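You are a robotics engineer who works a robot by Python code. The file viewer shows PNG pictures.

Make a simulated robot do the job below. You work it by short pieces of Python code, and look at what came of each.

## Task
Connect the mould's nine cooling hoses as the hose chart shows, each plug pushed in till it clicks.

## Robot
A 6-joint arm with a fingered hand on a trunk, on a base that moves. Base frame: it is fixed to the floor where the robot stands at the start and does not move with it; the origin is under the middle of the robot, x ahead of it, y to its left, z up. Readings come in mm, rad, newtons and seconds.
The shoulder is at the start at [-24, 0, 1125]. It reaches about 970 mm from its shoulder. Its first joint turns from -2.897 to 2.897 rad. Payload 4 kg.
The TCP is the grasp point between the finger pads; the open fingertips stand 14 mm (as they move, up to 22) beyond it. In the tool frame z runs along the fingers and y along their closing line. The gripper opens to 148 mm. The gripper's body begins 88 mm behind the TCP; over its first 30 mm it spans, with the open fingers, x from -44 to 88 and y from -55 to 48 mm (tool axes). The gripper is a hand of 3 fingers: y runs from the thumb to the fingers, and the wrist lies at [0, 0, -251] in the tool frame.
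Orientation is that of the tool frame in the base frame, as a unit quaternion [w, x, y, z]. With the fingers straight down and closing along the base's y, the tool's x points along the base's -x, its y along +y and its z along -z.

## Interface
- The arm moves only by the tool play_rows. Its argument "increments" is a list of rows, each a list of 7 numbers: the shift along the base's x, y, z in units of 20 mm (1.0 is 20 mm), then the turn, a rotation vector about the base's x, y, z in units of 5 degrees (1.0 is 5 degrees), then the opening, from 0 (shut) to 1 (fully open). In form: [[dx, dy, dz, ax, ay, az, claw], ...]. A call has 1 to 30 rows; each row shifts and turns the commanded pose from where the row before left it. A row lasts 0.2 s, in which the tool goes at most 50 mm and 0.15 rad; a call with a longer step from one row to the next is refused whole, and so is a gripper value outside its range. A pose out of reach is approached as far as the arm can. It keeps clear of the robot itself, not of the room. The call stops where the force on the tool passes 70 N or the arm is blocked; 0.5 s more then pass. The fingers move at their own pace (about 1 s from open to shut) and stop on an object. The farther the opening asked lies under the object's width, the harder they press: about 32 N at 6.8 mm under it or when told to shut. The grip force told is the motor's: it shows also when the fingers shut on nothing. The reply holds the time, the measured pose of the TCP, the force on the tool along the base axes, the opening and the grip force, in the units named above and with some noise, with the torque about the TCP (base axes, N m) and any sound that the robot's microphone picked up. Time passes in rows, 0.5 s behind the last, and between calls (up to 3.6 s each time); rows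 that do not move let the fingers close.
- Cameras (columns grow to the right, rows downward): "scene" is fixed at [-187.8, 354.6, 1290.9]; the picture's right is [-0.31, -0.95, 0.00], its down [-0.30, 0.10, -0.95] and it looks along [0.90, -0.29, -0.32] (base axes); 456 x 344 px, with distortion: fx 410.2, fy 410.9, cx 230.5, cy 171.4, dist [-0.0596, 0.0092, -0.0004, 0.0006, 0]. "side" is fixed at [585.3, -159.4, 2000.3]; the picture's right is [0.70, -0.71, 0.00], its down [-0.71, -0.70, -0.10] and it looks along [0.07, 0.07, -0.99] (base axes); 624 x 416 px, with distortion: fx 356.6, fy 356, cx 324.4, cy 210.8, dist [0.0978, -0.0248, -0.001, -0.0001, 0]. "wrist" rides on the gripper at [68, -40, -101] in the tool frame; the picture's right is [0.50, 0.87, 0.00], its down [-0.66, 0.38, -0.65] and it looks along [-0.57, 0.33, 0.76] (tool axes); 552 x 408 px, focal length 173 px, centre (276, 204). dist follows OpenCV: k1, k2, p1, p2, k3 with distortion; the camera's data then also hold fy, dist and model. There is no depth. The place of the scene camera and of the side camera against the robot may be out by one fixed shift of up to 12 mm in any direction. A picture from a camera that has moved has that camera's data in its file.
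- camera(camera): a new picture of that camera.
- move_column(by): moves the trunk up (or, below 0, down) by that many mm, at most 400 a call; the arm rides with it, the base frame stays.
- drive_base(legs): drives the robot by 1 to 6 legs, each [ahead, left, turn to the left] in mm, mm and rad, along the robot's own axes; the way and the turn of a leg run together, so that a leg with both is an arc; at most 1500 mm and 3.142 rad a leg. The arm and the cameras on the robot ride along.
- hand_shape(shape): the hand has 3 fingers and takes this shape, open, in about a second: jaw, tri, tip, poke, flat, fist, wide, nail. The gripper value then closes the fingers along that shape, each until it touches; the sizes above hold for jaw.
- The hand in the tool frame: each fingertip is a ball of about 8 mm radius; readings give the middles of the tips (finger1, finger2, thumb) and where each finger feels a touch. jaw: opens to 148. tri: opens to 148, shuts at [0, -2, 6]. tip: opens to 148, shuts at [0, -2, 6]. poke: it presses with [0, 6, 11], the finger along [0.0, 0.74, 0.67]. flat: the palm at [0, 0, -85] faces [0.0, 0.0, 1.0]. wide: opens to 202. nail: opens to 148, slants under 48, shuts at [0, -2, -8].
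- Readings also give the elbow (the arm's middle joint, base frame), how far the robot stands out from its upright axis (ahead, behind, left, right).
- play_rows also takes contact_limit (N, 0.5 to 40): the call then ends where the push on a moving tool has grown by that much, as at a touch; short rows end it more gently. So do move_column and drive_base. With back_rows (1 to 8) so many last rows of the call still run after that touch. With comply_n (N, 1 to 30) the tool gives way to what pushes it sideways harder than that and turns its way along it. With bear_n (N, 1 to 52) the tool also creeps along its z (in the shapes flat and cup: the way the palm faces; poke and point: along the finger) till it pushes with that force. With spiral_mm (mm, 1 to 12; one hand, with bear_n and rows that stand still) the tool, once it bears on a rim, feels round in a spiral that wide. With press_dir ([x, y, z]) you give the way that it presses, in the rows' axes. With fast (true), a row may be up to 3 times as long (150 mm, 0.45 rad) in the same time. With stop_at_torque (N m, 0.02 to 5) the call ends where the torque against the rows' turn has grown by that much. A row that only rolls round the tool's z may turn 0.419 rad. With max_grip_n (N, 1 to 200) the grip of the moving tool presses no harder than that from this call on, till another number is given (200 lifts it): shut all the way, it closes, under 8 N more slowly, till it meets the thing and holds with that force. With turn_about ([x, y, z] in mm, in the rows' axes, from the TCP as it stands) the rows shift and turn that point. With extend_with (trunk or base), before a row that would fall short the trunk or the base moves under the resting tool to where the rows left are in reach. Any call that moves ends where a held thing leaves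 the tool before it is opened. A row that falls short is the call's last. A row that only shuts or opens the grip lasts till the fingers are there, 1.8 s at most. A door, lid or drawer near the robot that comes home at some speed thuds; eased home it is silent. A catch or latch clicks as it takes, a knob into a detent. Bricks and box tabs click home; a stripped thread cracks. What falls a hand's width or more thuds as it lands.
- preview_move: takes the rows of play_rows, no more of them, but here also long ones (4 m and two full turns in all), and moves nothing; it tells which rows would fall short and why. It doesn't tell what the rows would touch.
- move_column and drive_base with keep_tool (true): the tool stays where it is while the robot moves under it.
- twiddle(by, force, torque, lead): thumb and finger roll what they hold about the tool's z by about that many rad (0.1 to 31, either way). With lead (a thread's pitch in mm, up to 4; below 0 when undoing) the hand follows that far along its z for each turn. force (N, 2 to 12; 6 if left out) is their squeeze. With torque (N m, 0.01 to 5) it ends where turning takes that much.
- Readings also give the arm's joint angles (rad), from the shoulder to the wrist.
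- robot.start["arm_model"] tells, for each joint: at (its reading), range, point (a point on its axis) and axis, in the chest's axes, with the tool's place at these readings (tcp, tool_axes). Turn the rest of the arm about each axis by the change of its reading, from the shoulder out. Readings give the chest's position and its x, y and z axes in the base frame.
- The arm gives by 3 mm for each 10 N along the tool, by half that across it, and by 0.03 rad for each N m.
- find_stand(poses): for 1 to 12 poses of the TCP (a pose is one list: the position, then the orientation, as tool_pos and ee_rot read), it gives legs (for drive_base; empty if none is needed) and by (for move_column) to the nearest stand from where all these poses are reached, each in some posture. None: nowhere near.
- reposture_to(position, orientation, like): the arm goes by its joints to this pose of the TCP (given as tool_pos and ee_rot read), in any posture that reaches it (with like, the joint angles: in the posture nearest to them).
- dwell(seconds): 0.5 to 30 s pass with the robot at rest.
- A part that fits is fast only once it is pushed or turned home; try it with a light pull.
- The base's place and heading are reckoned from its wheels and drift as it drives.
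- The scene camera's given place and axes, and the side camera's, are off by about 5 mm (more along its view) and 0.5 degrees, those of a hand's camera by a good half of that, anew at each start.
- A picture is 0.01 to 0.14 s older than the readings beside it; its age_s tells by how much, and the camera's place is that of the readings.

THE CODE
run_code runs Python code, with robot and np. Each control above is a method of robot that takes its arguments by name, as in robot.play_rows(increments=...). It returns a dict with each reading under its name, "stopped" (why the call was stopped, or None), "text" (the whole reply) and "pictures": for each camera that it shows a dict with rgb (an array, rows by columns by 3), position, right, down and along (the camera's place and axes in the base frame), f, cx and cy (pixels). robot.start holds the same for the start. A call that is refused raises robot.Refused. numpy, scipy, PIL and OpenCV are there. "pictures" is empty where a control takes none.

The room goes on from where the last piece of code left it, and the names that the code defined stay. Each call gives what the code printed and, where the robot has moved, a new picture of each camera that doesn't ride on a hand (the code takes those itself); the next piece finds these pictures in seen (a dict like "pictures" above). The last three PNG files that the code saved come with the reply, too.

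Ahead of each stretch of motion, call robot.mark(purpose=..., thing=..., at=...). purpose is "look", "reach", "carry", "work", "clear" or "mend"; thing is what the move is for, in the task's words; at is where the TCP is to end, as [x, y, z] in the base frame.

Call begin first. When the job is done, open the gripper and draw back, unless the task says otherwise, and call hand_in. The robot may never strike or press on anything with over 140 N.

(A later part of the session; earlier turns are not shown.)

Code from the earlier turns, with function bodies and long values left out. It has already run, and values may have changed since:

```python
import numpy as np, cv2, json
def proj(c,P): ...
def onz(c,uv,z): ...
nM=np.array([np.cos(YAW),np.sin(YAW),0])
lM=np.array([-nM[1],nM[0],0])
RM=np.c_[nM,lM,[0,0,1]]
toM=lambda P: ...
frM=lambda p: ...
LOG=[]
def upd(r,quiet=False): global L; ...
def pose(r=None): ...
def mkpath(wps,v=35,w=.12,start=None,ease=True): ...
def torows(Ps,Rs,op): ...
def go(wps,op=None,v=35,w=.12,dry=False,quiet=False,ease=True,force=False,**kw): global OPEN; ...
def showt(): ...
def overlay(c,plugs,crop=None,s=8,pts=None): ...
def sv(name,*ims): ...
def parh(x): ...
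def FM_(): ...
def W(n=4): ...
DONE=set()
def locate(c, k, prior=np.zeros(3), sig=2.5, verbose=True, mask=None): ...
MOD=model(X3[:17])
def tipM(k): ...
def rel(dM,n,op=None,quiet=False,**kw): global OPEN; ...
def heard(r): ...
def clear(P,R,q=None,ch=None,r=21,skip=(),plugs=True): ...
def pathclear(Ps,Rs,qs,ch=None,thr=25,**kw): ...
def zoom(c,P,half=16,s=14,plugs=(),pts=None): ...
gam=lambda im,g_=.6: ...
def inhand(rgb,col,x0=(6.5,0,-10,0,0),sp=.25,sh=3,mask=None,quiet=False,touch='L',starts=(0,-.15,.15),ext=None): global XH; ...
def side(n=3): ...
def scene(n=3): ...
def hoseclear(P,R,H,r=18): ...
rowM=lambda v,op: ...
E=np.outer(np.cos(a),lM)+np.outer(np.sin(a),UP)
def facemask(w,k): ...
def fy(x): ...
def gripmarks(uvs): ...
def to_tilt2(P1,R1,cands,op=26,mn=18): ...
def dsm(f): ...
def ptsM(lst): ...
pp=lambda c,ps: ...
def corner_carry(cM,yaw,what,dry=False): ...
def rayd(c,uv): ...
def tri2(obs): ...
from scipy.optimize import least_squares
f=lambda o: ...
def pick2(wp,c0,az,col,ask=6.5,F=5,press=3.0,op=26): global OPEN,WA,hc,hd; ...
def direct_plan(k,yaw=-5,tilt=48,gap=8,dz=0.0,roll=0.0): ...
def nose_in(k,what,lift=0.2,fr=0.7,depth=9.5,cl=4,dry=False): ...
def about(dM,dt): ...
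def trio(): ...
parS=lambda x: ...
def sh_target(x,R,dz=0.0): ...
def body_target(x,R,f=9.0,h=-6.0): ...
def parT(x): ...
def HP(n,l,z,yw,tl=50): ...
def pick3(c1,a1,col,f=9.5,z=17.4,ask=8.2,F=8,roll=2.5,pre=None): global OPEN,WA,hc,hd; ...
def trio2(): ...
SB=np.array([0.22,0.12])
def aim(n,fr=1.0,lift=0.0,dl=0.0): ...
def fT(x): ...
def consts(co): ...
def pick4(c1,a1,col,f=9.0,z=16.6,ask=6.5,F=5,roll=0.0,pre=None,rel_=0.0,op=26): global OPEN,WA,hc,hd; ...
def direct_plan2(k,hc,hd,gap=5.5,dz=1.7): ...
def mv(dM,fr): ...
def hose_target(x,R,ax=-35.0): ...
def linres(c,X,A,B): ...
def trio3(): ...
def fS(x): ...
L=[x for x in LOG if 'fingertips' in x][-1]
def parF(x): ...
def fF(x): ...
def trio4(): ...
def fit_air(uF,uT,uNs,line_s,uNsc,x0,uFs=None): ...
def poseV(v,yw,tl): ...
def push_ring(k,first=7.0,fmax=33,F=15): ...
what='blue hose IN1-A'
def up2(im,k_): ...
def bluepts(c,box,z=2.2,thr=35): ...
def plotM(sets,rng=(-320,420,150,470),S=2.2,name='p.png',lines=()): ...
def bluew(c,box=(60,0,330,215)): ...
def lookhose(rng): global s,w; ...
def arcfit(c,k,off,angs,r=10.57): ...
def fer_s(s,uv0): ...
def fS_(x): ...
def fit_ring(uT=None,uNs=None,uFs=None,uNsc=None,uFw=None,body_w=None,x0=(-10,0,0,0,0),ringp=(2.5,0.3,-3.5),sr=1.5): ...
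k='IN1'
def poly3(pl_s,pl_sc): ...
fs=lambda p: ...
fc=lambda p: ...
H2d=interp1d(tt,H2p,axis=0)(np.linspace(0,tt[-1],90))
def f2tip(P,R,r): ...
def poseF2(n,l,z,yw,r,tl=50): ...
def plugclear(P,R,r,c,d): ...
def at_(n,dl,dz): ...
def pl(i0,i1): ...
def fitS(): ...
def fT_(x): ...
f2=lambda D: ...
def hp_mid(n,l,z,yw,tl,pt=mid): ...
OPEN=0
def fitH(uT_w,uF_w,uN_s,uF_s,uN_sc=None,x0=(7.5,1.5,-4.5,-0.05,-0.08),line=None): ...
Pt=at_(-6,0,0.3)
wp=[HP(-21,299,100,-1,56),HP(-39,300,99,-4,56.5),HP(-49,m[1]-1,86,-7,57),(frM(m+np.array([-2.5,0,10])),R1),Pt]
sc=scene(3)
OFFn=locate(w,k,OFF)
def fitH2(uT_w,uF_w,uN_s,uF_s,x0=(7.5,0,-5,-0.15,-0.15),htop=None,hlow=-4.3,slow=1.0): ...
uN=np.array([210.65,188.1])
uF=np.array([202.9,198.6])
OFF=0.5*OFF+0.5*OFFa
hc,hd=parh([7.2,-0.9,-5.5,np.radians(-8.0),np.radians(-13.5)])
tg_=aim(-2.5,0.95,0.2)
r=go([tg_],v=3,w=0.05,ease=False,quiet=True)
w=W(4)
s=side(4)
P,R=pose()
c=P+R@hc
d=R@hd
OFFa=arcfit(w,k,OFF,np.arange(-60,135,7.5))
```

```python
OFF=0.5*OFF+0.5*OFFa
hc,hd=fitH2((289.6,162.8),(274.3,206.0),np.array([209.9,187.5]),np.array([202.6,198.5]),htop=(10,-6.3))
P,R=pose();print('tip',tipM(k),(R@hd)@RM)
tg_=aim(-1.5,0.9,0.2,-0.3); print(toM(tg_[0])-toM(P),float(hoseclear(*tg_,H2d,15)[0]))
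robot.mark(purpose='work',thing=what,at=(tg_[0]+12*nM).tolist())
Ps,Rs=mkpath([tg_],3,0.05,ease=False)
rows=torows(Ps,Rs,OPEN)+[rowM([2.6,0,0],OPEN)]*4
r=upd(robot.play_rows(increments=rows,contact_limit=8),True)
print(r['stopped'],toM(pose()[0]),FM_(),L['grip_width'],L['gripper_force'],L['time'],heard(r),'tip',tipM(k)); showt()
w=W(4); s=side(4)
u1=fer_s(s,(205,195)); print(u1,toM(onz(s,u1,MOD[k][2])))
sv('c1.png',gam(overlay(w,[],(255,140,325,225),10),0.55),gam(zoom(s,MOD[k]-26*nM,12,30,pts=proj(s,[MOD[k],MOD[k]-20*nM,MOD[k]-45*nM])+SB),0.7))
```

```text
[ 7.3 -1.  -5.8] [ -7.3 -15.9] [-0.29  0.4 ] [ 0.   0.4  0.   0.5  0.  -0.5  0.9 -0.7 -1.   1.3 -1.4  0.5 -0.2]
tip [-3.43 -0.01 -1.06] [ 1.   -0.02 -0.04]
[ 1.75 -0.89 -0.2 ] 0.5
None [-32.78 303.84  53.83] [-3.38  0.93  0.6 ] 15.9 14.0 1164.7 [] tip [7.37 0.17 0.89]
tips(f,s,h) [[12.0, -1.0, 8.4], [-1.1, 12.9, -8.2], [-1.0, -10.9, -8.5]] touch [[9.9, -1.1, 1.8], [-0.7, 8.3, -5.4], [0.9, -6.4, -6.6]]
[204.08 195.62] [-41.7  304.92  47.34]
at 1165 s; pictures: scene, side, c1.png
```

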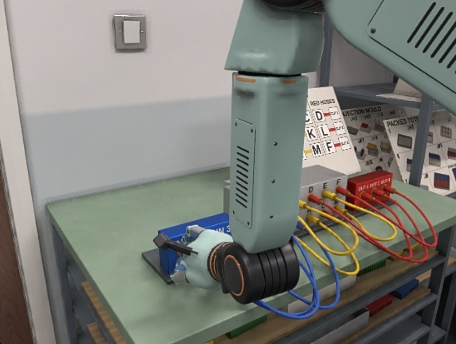

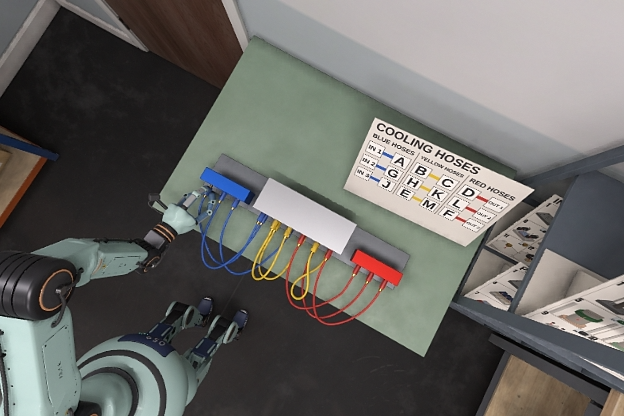

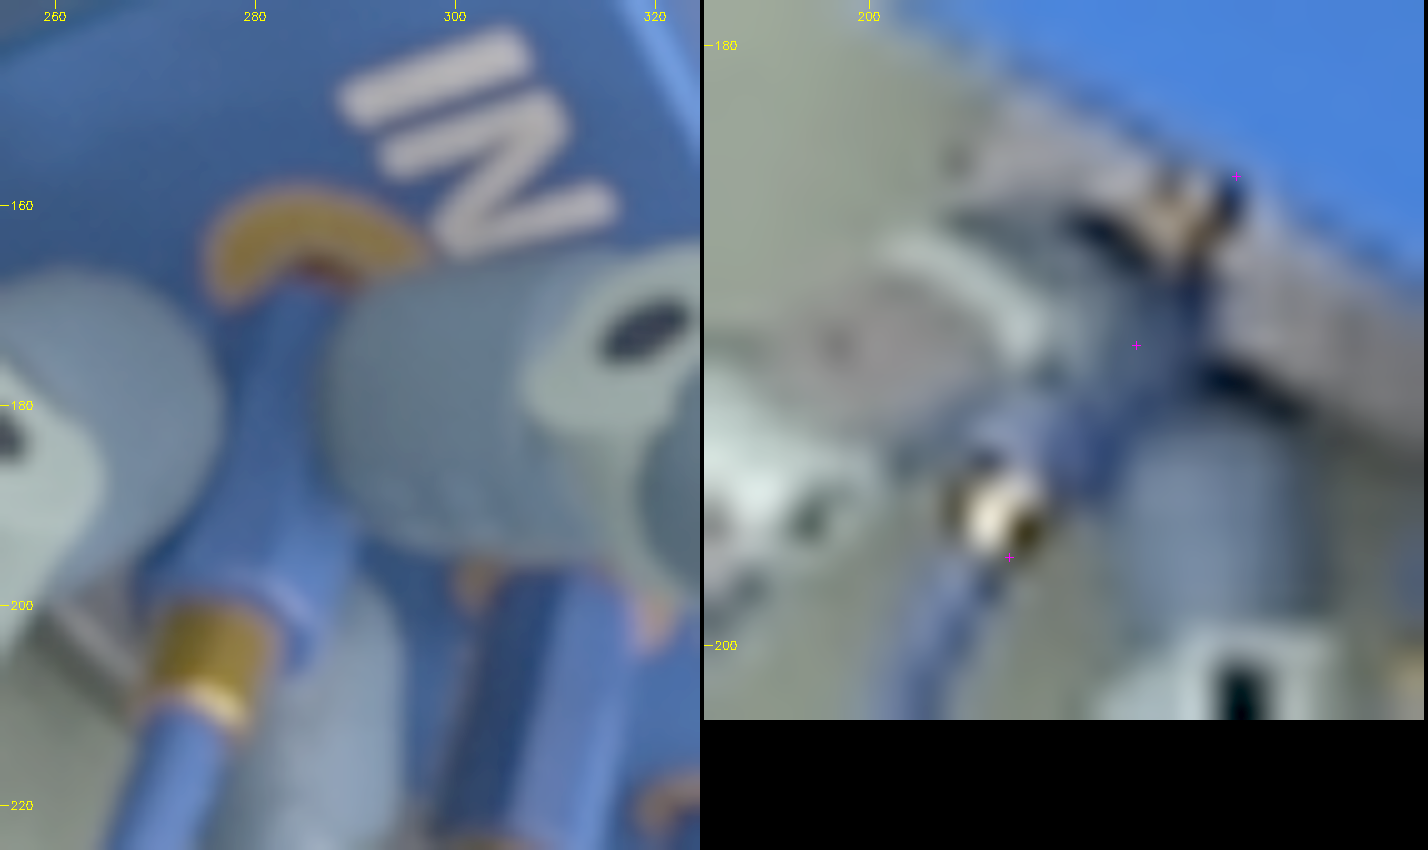

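```python
for i,r_ in enumerate(LOG):
    if 'time' not in r_: continue
    h=heard(r_)
    if h and any('snap' in x or 'click' in x for x in h):
        print('--')
        for j in (i-2,i-1,i):
            q=LOG[j]
            if 'time' in q: print(j,q['time'],np.round(np.linalg.norm(q['wrist_force']),1),q['grip_width'],q['gripper_force'],heard(q))
```

```text
--
29 45.3 28.0 13.9 5.3 []
30 46.0 25.9 13.5 4.8 []
31 46.7 22.2 13.2 5.0 ['heard: snap']
--
41 60.9 0.7 6.7 5.0 []
42 62.9 2.5 6.8 4.7 []
43 64.4 9.6 7.2 5.1 ['heard: snap']
--
76 125.6 1.0 9.9 3.2 []
77 126.2 0.4 9.5 6.5 []
78 127.5 14.7 10.9 8.9 ['heard: snap']
--
90 145.0 2.0 9.3 6.7 []
91 146.5 23.1 11.2 5.0 []
92 147.3 14.4 11.0 5.3 ['heard: snap']
--
138 244.1 22.0 10.4 5.2 []
139 244.8 29.0 11.2 4.5 []
140 245.5 23.2 11.2 5.1 ['heard: snap']
--
169 299.7 0.8 12.2 12.8 []
170 301.4 7.2 12.6 18.1 []
171 302.4 14.3 13.0 18.2 ['heard: snap']
--
209 391.7 1.4 19.6 0.1 []
210 393.2 1.2 9.3 5.7 []
211 394.4 15.6 9.4 8.5 ['heard: snap']
--
266 506.7 12.0 18.1 15.0 []
267 507.2 16.4 18.2 15.1 []
268 507.9 14.8 19.0 14.6 ['heard: snap']
--
302 589.8 0.1 22.8 0.0 []
303 591.6 2.8 9.6 7.9 []
304 593.1 11.8 11.0 4.6 ['heard: snap']
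--
328 635.1 15.2 14.5 14.8 []
329 635.8 19.5 14.8 15.2 []
330 636.4 17.1 14.8 15.2 ['heard: snap']
--
382 741.9 0.8 22.7 0.1 []
383 743.3 3.4 3.9 8.4 []
384 744.8 12.5 4.6 8.8 ['heard: snap']
--
402 773.1 2.0 22.8 0.0 []
403 774.5 3.1 5.8 8.9 []
404 775.7 13.9 5.1 8.8 ['heard: snap']
--
434 840.6 1.2 13.8 13.2 []
435 841.3 11.0 13.9 13.3 []
436 842.1 13.9 13.7 12.7 ['heard: snap']
--
450 872.2 11.2 13.4 12.8 []
451 872.6 16.5 13.2 12.7 []
452 873.1 15.7 13.4 13.3 ['heard: snap']
--
488 950.0 1.6 8.9 6.7 []
489 951.2 17.4 10.3 4.6 []
490 951.8 16.5 10.8 4.8 ['heard: snap']
--
539 1026.4 12.8 0.0 4.9 []
540 1027.1 19.0 0.0 4.8 []
541 1027.6 19.6 0.0 5.0 ['heard: snap']
--
564 1075.4 3.7 0.1 7.6 []
565 1076.1 10.8 0.1 14.5 []
566 1077.1 8.9 0.1 14.9 ['heard: snap']
at 1165 s; pictures: none, as the robot has not moved
```

```python
snap=False
d=np.array([7.0,0.2,0.1])
for i in range(4):
    r=rel(d,max(2,int(np.ceil(np.linalg.norm(d)/3))),quiet=True,max_grip_n=16);F_=FM_()
    print(i,'tcp',toM(pose()[0]).round(1),'tip',tipM(k).round(1),'F',F_.round(1),'grip',r['gripper_force'],r['grip_width'],heard(r),r['stopped'] or '');showt()
    if heard(r): snap=True;break
    if r['stopped'] or F_[0]<-22 or toM(pose()[0])[0]>-23: break
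    d=np.array([4 if F_[0]>-15 else 2.5,np.clip(0.3*F_[1],-1.5,1.5),np.clip(0.3*F_[2],-1.5,1.5)])
w=W(4); s=side(4)
u1=fer_s(s,(205.5,193.5)); print(snap,u1,toM(onz(s,u1,MOD[k][2])))
sv('c1.png',gam(overlay(w,[],(255,140,325,225),10),0.55),gam(zoom(s,MOD[k]-26*nM-15*lM,16,26,pts=proj(s,[MOD[k],MOD[k]-20*nM,MOD[k]-45*nM])+SB),0.7))
```

```text
0 tcp [-30.  305.1  52.7] tip [10.2  1.4 -0.2] F [-10.9  -0.2   1.7] grip 16.2 17.3 [] 
tips(f,s,h) [[10.8, -1.5, 8.8], [-0.3, 12.4, -8.2], [-1.0, -10.9, -8.5]] touch [[10.3, -0.5, 2.7], [-0.6, 8.5, -5.3], [-0.4, -5.9, -6.5]]
1 tcp [-28.3 304.1  52.9] tip [11.9  0.5  0. ] F [-15.2   0.1   0. ] grip 16.4 16.9 [] 
tips(f,s,h) [[10.8, -1.5, 8.8], [-0.3, 12.4, -8.2], [-1.0, -10.9, -8.5]] touch [[10.6, -0.2, 2.4], [-0.9, 7.3, -6.3], [0.9, -6.4, -6.9]]
2 tcp [-24.  304.4  53.2] tip [16.1  0.6  0.3] F [-13.5  -1.2   1.3] grip 16.3 16.7 ['heard: snap'] 
tips(f,s,h) [[12.1, -1.8, 7.6], [-0.3, 12.4, -8.2], [-1.0, -10.9, -8.5]] touch [[12.2, -0.3, 1.6], [-1.1, 7.4, -5.0], [0.2, -6.3, -6.6]]
True [205.46 193.37] [-33.66 304.85  47.34]
at 1168 s; pictures: scene, side, c1.png
```

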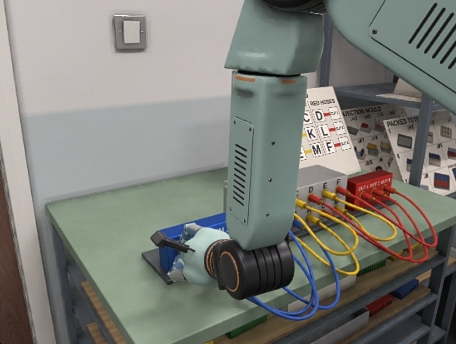

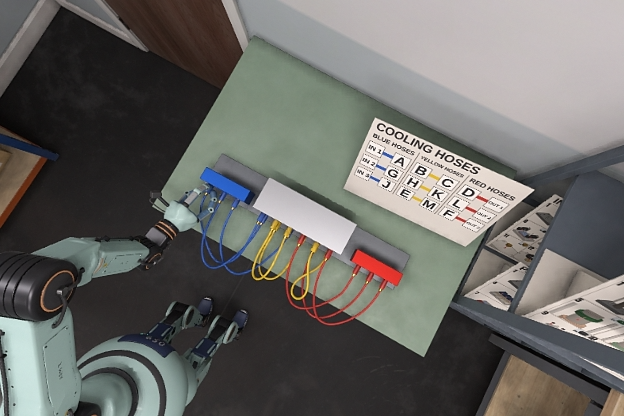

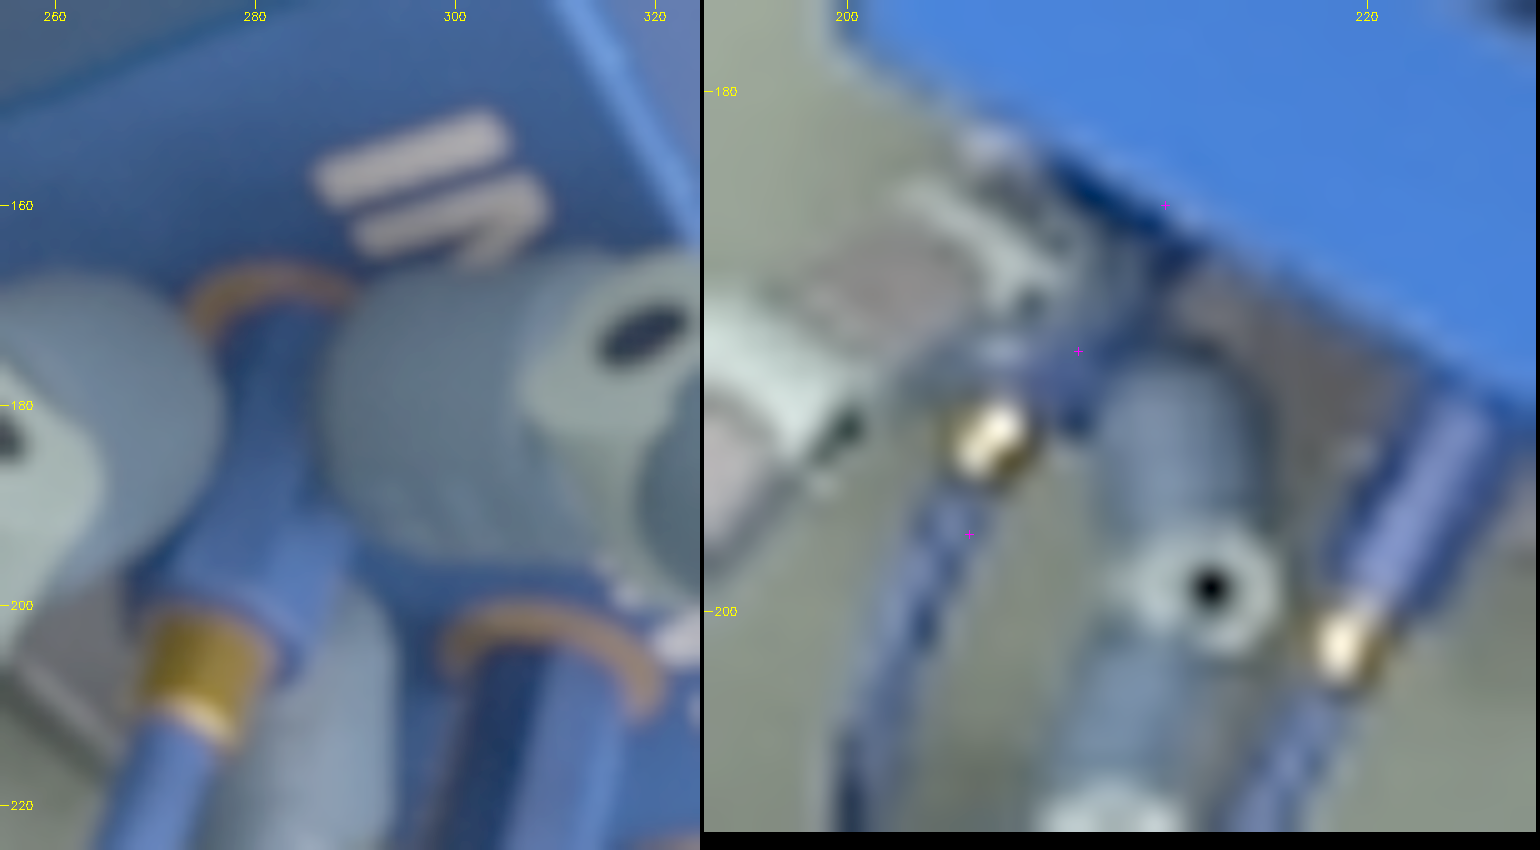

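```python
r=rel([-10,0,0],4,quiet=True);F_=FM_()
print('tcp',toM(pose()[0]).round(1),'F',F_.round(1),'grip',r['gripper_force'],r['grip_width'],heard(r),r['stopped'] or '');showt()
s=side(4);w=W(3)
u1=fer_s(s,(205.5,193.5)); print(u1,toM(onz(s,u1,MOD[k][2])))
sv('c1.png',gam(overlay(w,[],(255,140,325,225),10),0.55),gam(zoom(s,MOD[k]-26*nM-15*lM,16,26),0.7))
```

```text
tcp [-26.1 303.9  52.6] F [ 4.6 -1.2  0. ] grip 16.4 16.7 [] 
tips(f,s,h) [[12.1, -1.8, 7.6], [-0.3, 12.4, -8.2], [-1.0, -10.9, -8.5]] touch [[10.5, -1.4, 3.5], [-1.3, 7.9, -5.2], [0.1, -5.5, -6.8]]
[205.42 193.35] [-33.67 304.96  47.34]
at 1169 s; pictures: scene, side, c1.png
```

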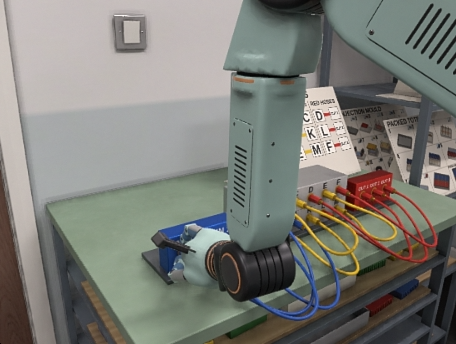

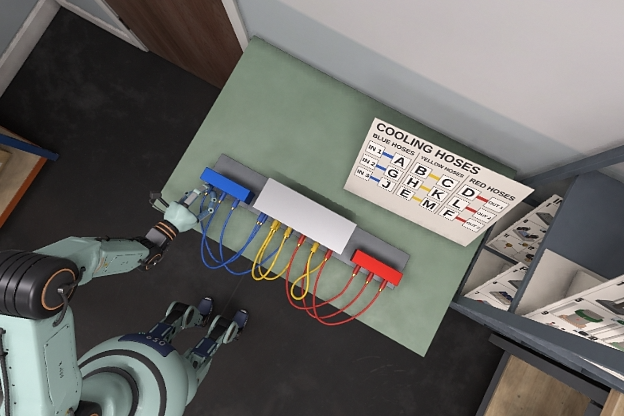

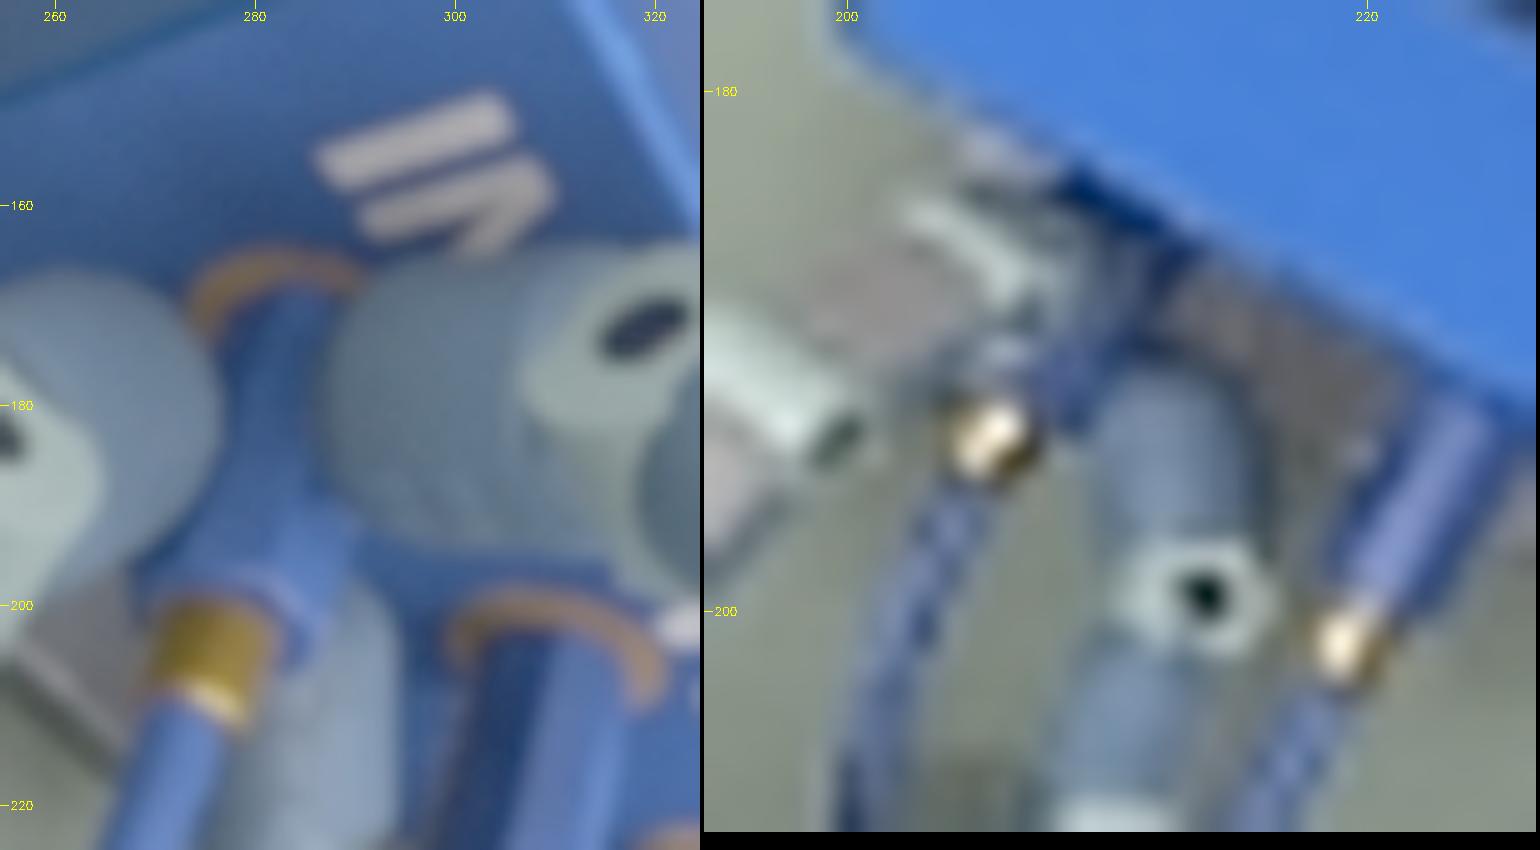

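```python
r=rel([-2.2,0,0],1,quiet=True);F_=FM_()
print('tcp',toM(pose()[0]).round(1),'F',F_.round(1),'grip',r['gripper_force'],r['grip_width'],heard(r),r['stopped'] or '')
s=side(4)
u1=fer_s(s,(205.5,193.5)); print(u1,toM(onz(s,u1,MOD[k][2])))
if k not in DONE:
    try: DONE.add(k)
    except Exception: DONE.append(k)
print(len(DONE),DONE)
P,R=pose()
wp=[(frM(toM(P)+np.array([-3,0.5,14])),R),HP(-42,306,100,-6,60),HP(-85,325,175,0,48),HP(-140,350,250,5,35)]
Ps,Rs,qs=go(wp,v=30,w=0.12,dry=True)
for p,r_ in zip(Ps,Rs):
    print(toM(p).round(0),{k_:(round(float(v_[0]),1),v_[1]) for k_,v_ in clear(p-OFF-4*nM,r_,r=19.5).items() if v_[0]<15},{k_:(round(float(v_[0]),1),v_[1]) for k_,v_ in clear(p-OFF-4*nM,r_,r=82).items() if v_[0]<15},float(hoseclear(p,r_,H2d,19.5)[0]))
print(robot.preview_move(increments=torows(Ps,Rs,0.2))['text'])
```

```text
tcp [-26.4 303.8  52.6] F [ 8.6 -1.3 -0.3] grip 15.6 16.1 [] 
[205.43 193.35] [-33.66 304.95  47.34]
18 {'H', 'OUT3', 'G', 'K', 'M', 'F', 'IN3', 'B', 'J', 'IN1', 'C', 'L', 'A', 'D', 'IN2', 'OUT1', 'E', 'OUT2'}
rows 10 ikerr 0.0001 margin 0.23 maxstep 0.65 minJ6 0.19 qend [-0.21  0.03  2.27  2.38 -0.25 -1.13]
[-26. 304.  53.] {'blue': (4.8, 0), 'plugIN1': (2.8, 20), 'plugIN2': (3.7, 13)} {'table': (-2.8, 13)} -2.9
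[-29. 304.  64.] {'blue': (7.1, 0), 'plugIN1': (0.8, 10), 'plugIN2': (2.4, 13)} {'table': (8.1, 13)} 3.6
[-36. 305.  85.] {'plugIN1': (12.9, 10)} {'plugIN2': (15.0, 10)} 18.2
[-47. 308. 110.] {} {} 45.6
[-60. 313. 135.] {} {} 73.5
[-74. 320. 158.] {} {} 100.9
[-89. 327. 181.] {} {} 128.1
[-104.  334.  203.] {} {} 155.6
[-120.  341.  225.] {} {} 181.5
[-133.  347.  242.] {} {} 202.1
[-140.  350.  250.] {} {} 212.5
every row is in reach
fingertips at the last pose, as now bent (base frame): [[338.0, 237.0, 1115.0], [328.0, 218.0, 1103.0], [319.0, 240.0, 1103.0]]
at 1170 s; pictures: scene, side
```

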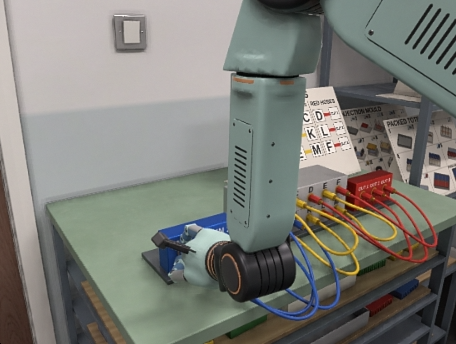

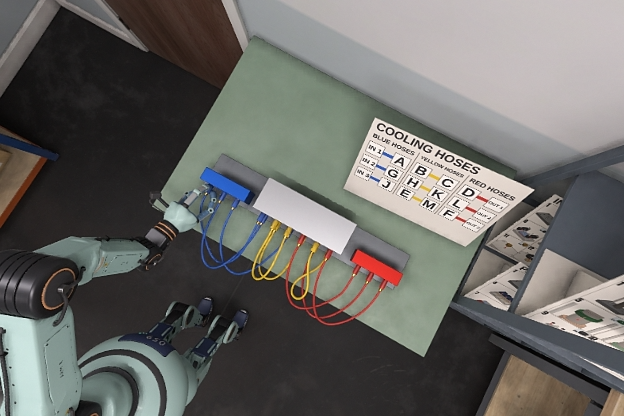

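```python
for last in ([HP(-75,335,165,-8,66),HP(-110,380,230,-10,68)],[HP(-75,335,165,-12,66),HP(-100,390,220,-20,70)],[HP(-75,335,165,-12,68),HP(-110,400,240,-20,78)]):
    wp=[(frM(toM(P)+np.array([-3,0.5,14])),R),HP(-42,307,100,-7,65)]+last
    Ps,Rs,qs=go(wp,v=30,w=0.12,dry=True)
    Pe,Re=wp[-1];print(proj(sc,[Pe,Pe-251*Re[:,2]]).round(0),(Pe-251*Re[:,2]).round(0))
    pathclear(Ps[3:],Rs[3:],qs[3:],thr=60,r=82)
```

```text
rows 9 ikerr 0.0000 margin 0.17 maxstep 0.11 minJ6 1.00 qend [-0.5   0.34  2.39  0.97 -1.    0.72]
[[166. 183.]
 [238. 166.]] [ 118.  240. 1185.]
clear {'plugIN3': (34.7, 'sph10', 'row0'), 'plugIN1': (57.9, 'sph10', 'row0'), 'plugIN2': (28.2, 'sph10', 'row0')}
rows 9 ikerr 0.0000 margin 0.22 maxstep 0.16 minJ6 1.02 qend [-0.57  0.46  2.25  1.23 -1.1   0.66]
[[156. 189.]
 [175. 192.]] [ 120.  294. 1167.]
clear {'plugIN3': (34.3, 'sph10', 'row0'), 'plugIN1': (57.8, 'sph10', 'row0'), 'plugIN2': (27.9, 'sph10', 'row0')}
rows 10 ikerr 0.0000 margin 0.21 maxstep 0.12 minJ6 1.06 qend [-0.63  0.49  2.26  1.21 -1.27  0.72]
[[152. 179.]
 [172. 219.]] [  98.  301. 1153.]
clear {'blue': (59.7, 'sph10', 'row0'), 'table': (58.8, 'sph23', 'row0'), 'plugIN3': (32.9, 'sph10', 'row0'), 'plugIN1': (57.3, 'sph10', 'row0'), 'plugIN2': (26.7, 'sph10', 'row0')}
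at 1170 s; pictures: none, as the robot has not moved
```

```python
P,R=pose()
wp=[(frM(toM(P)+np.array([-1,0,14])),R),HP(-38,307,100,-7,65),HP(-72,335,165,-12,66),HP(-97,390,220,-20,70)]
Ps,Rs=mkpath(wp,v=28,w=0.12,ease=True)
zs=np.array([toM(p)[2] for p in Ps[1:]])
ops=np.where(zs<105,24/148,np.where(zs<135,0.55,1.0)); print(zs.round(0),ops.round(2))
rows=[rowM([2.5,0,0],24/148)]+torows(Ps,Rs,ops)
robot.mark(purpose='clear',thing=what+', plug in IN1',at=wp[-1][0].tolist())
OPEN=1.0
r=upd(robot.play_rows(increments=rows),True)
print(r['stopped'],toM(pose()[0]),FM_(),L['grip_width'],L['gripper_force'],L['time'],heard(r))
w=W(6); s=side(8); sc=scene(8)
sv('f1.png',up2(gam(s['rgb'][150:340,180:420],0.8),6))
sv('f2.png',up2(gam(sc['rgb'][120:340,130:450],0.8),5))
sv('f3.png',up2(gam(w['rgb'],0.8),2.5))
```

```text
[ 63.  82. 105. 127. 147. 167. 185. 202. 214. 220.] [0.16 0.16 0.55 0.55 1.   1.   1.   1.   1.   1.  ]
None [-99.72 389.98 220.23] [ 0.57  0.14 -0.1 ] 147.9 0.1 1172.4 []
at 1172 s; pictures: scene, side, f1.png, f2.png, f3.png
```

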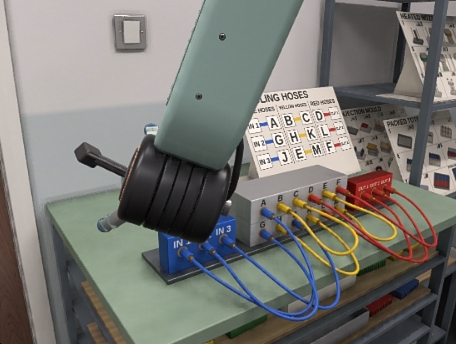

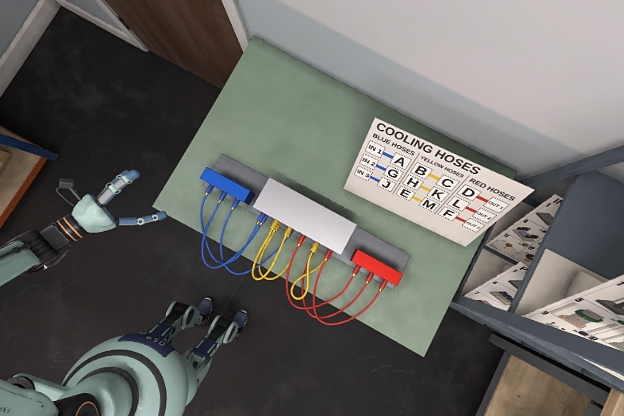

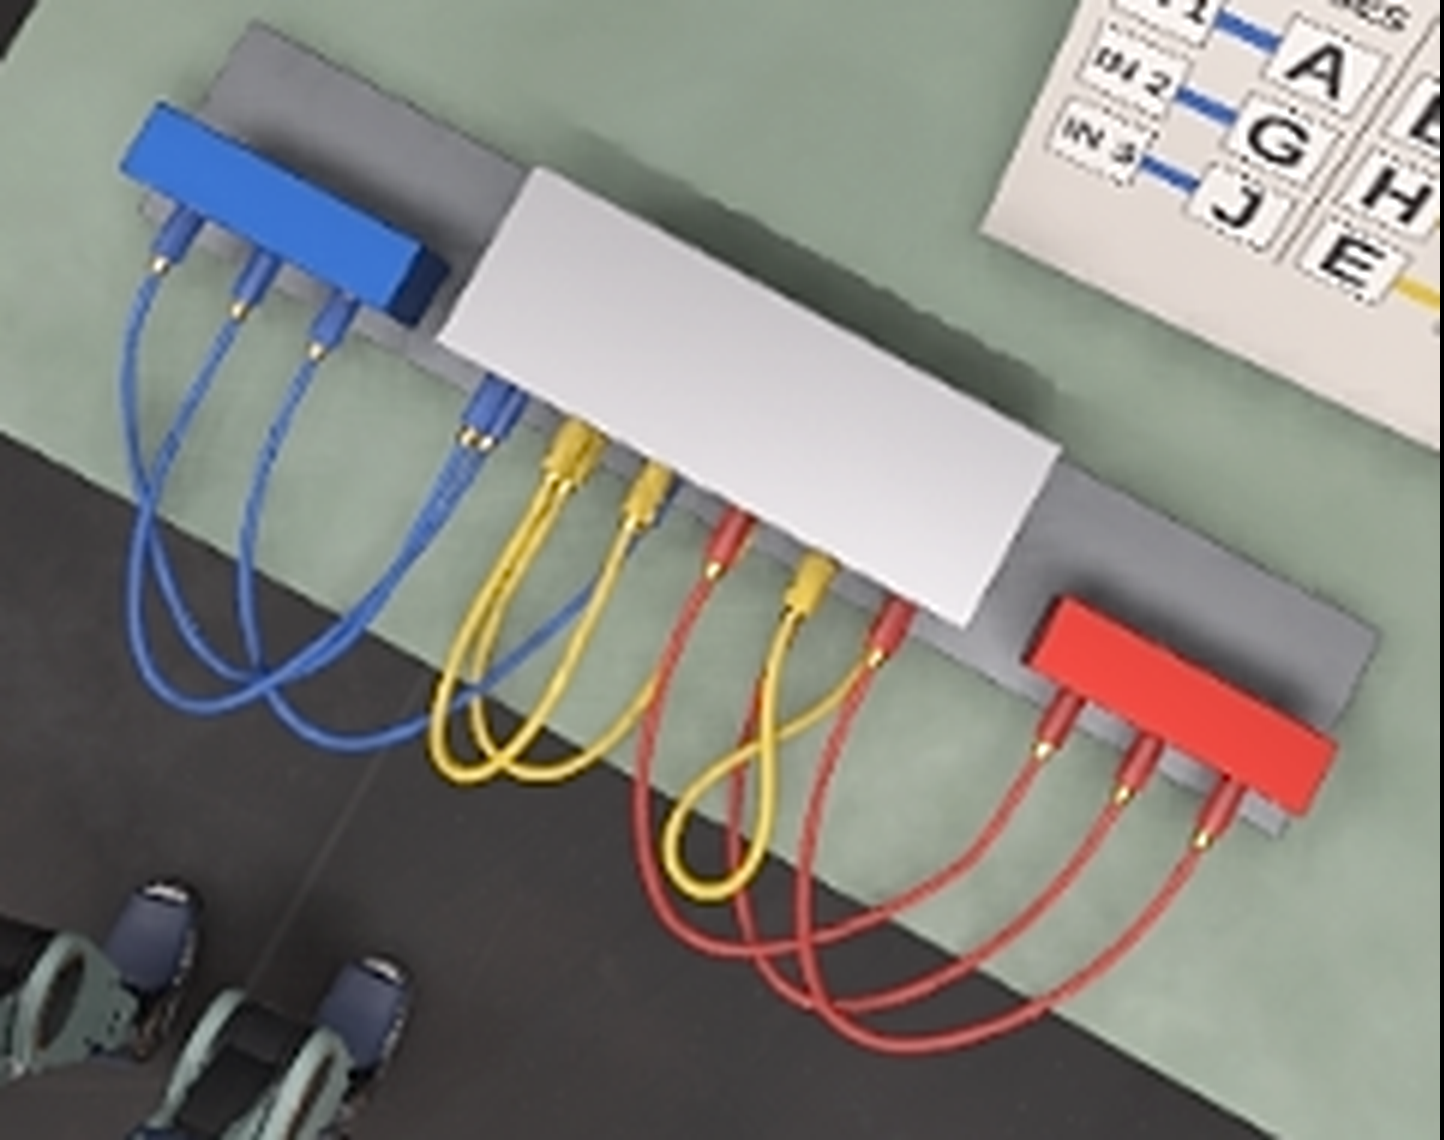

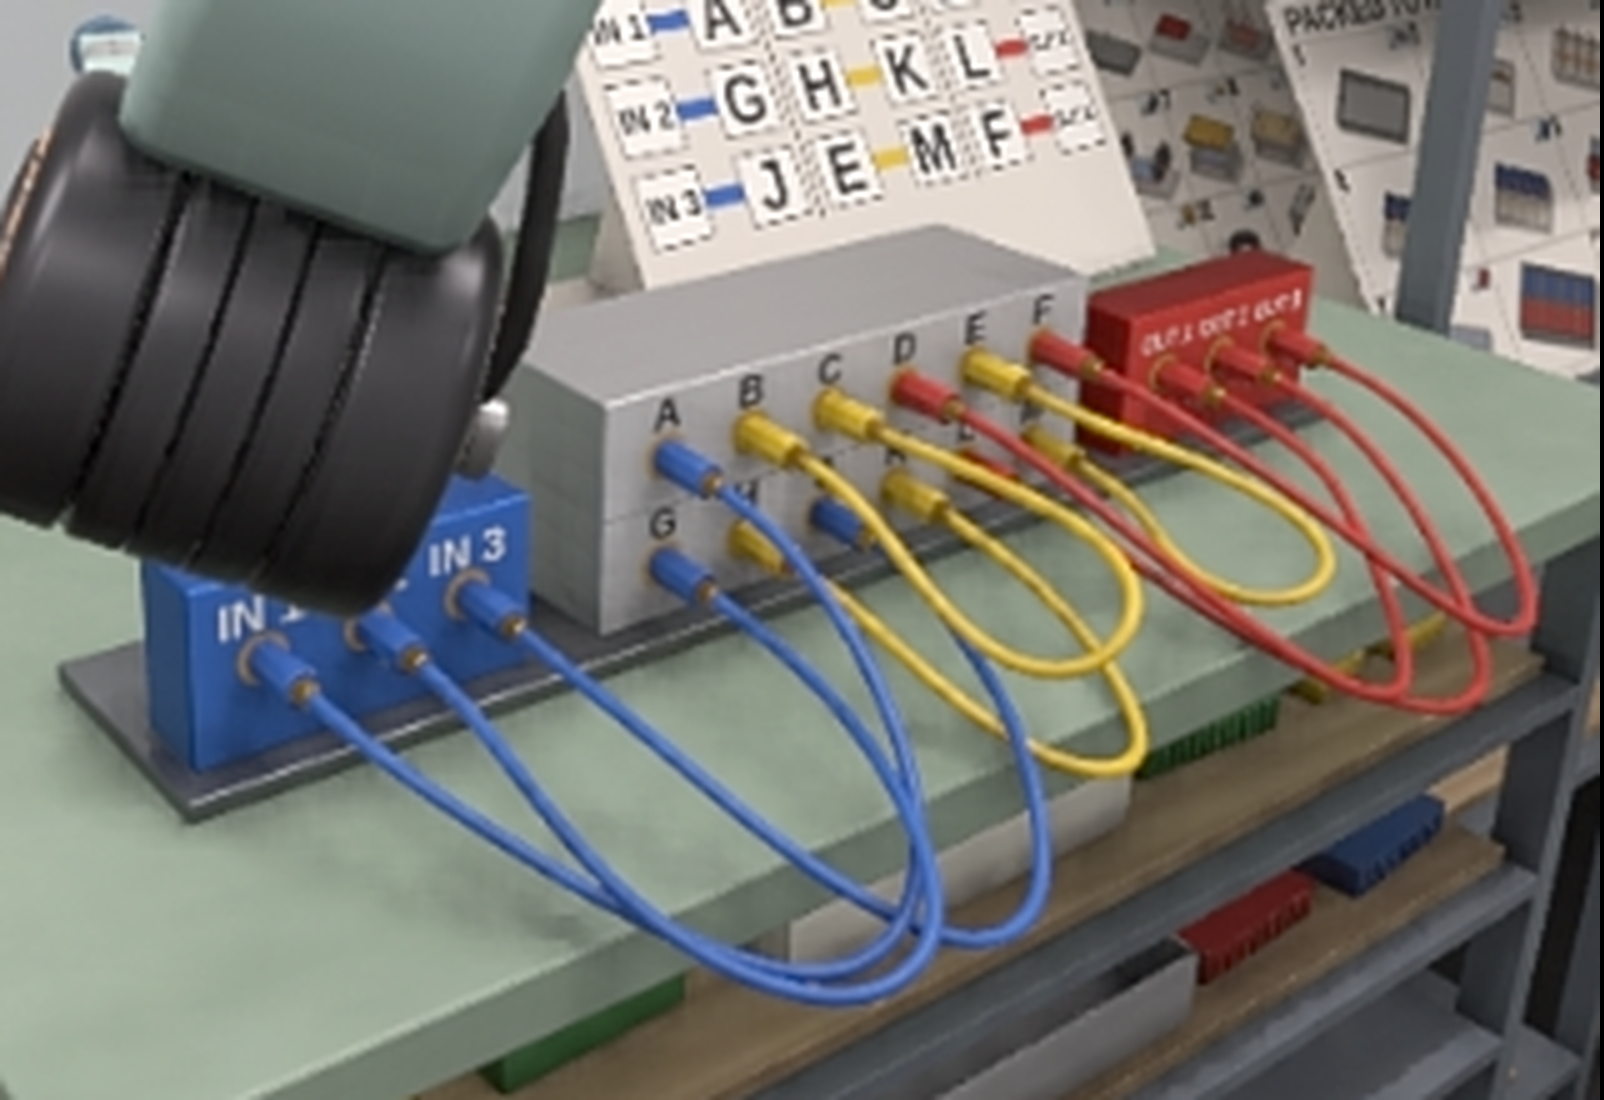

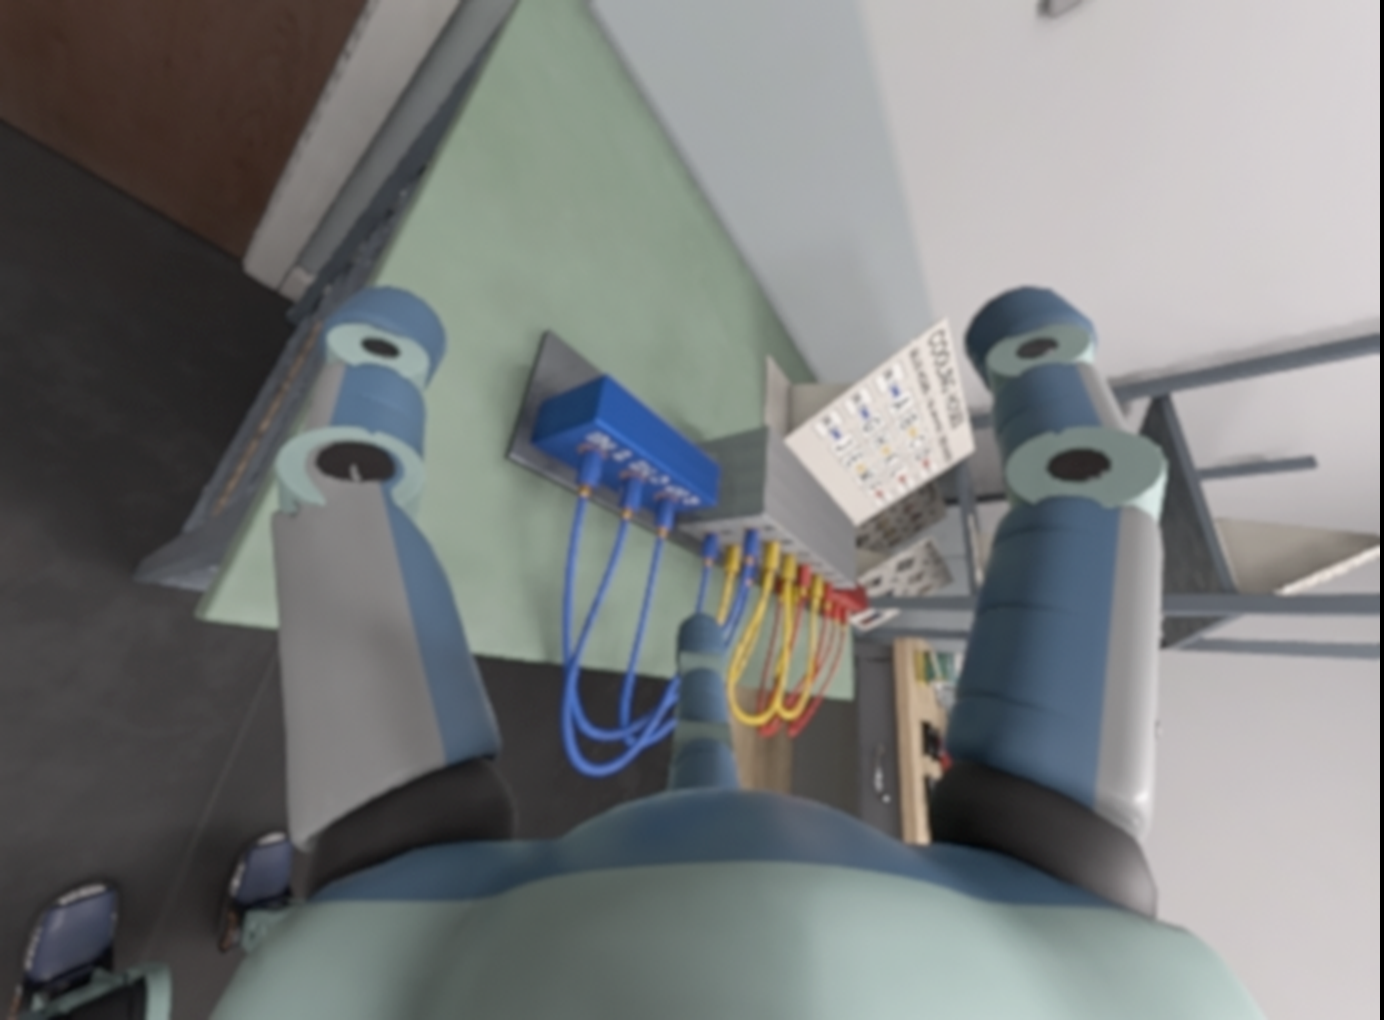

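```python
def bright(c,uv0,h=2):
    im=c['rgb'].astype(float); b=im.mean(2)+0.0; u0,v0=np.round(uv0).astype(int)
    ys,xs=np.mgrid[v0-h:v0+h+1,u0-h:u0+h+1]; wt=(im[...,1]+im[...,2])[ys,xs]; wt=np.clip(wt-(wt.max()*0.8),0,None)
    return np.array([(xs*wt).sum(),(ys*wt).sum()])/wt.sum()
for j in ['IN1','IN2','IN3','A','B','C','D','E','F','G','OUT1','OUT2','OUT3']:
    u0=proj(s,MOD[j]-34*nM)[0]; u=bright(s,u0); print(j,((onz(s,u,MOD[j][2])-MOD[j])@RM).round(1))
pts=np.vstack([proj(sc,MOD[j]-34*nM) for j in MOD])
sv('f4.png',gam(overlay(sc,[(MOD[j]-16*nM,nM) for j in 'GHJKLM'],(250,180,370,255),12),0.8))
st=robot.start['pictures']
sv('f5.png',np.vstack([up2(st['side']['rgb'],1.3),up2(s['rgb'].astype(np.uint8),1.3)]),np.vstack([up2(st['scene']['rgb'],1.55),up2(sc['rgb'].astype(np.uint8),1.55)]))
sv('f6.png',up2(s['rgb'][105:255,335:540].astype(np.uint8),6))
```

```text
IN1 [-34.2   1.    0. ]
IN2 [-34.7   0.5   0. ]
IN3 [-34.5   0.4   0. ]
A [-35.2  -1.3  -0. ]
B [-34.2  -2.1   0. ]
C [-33.5   0.6   0. ]
D [-33.9  -0.9   0. ]
E [-34.7  -0.6   0. ]
F [-33.3  -1.    0. ]
G [-32.3   0.3   0. ]
OUT1 [-33.8   1.1   0. ]
OUT2 [-33.2  -0.3   0. ]
OUT3 [-34.2   0.6   0. ]
at 1172 s; pictures: f4.png, f5.png, f6.png
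```

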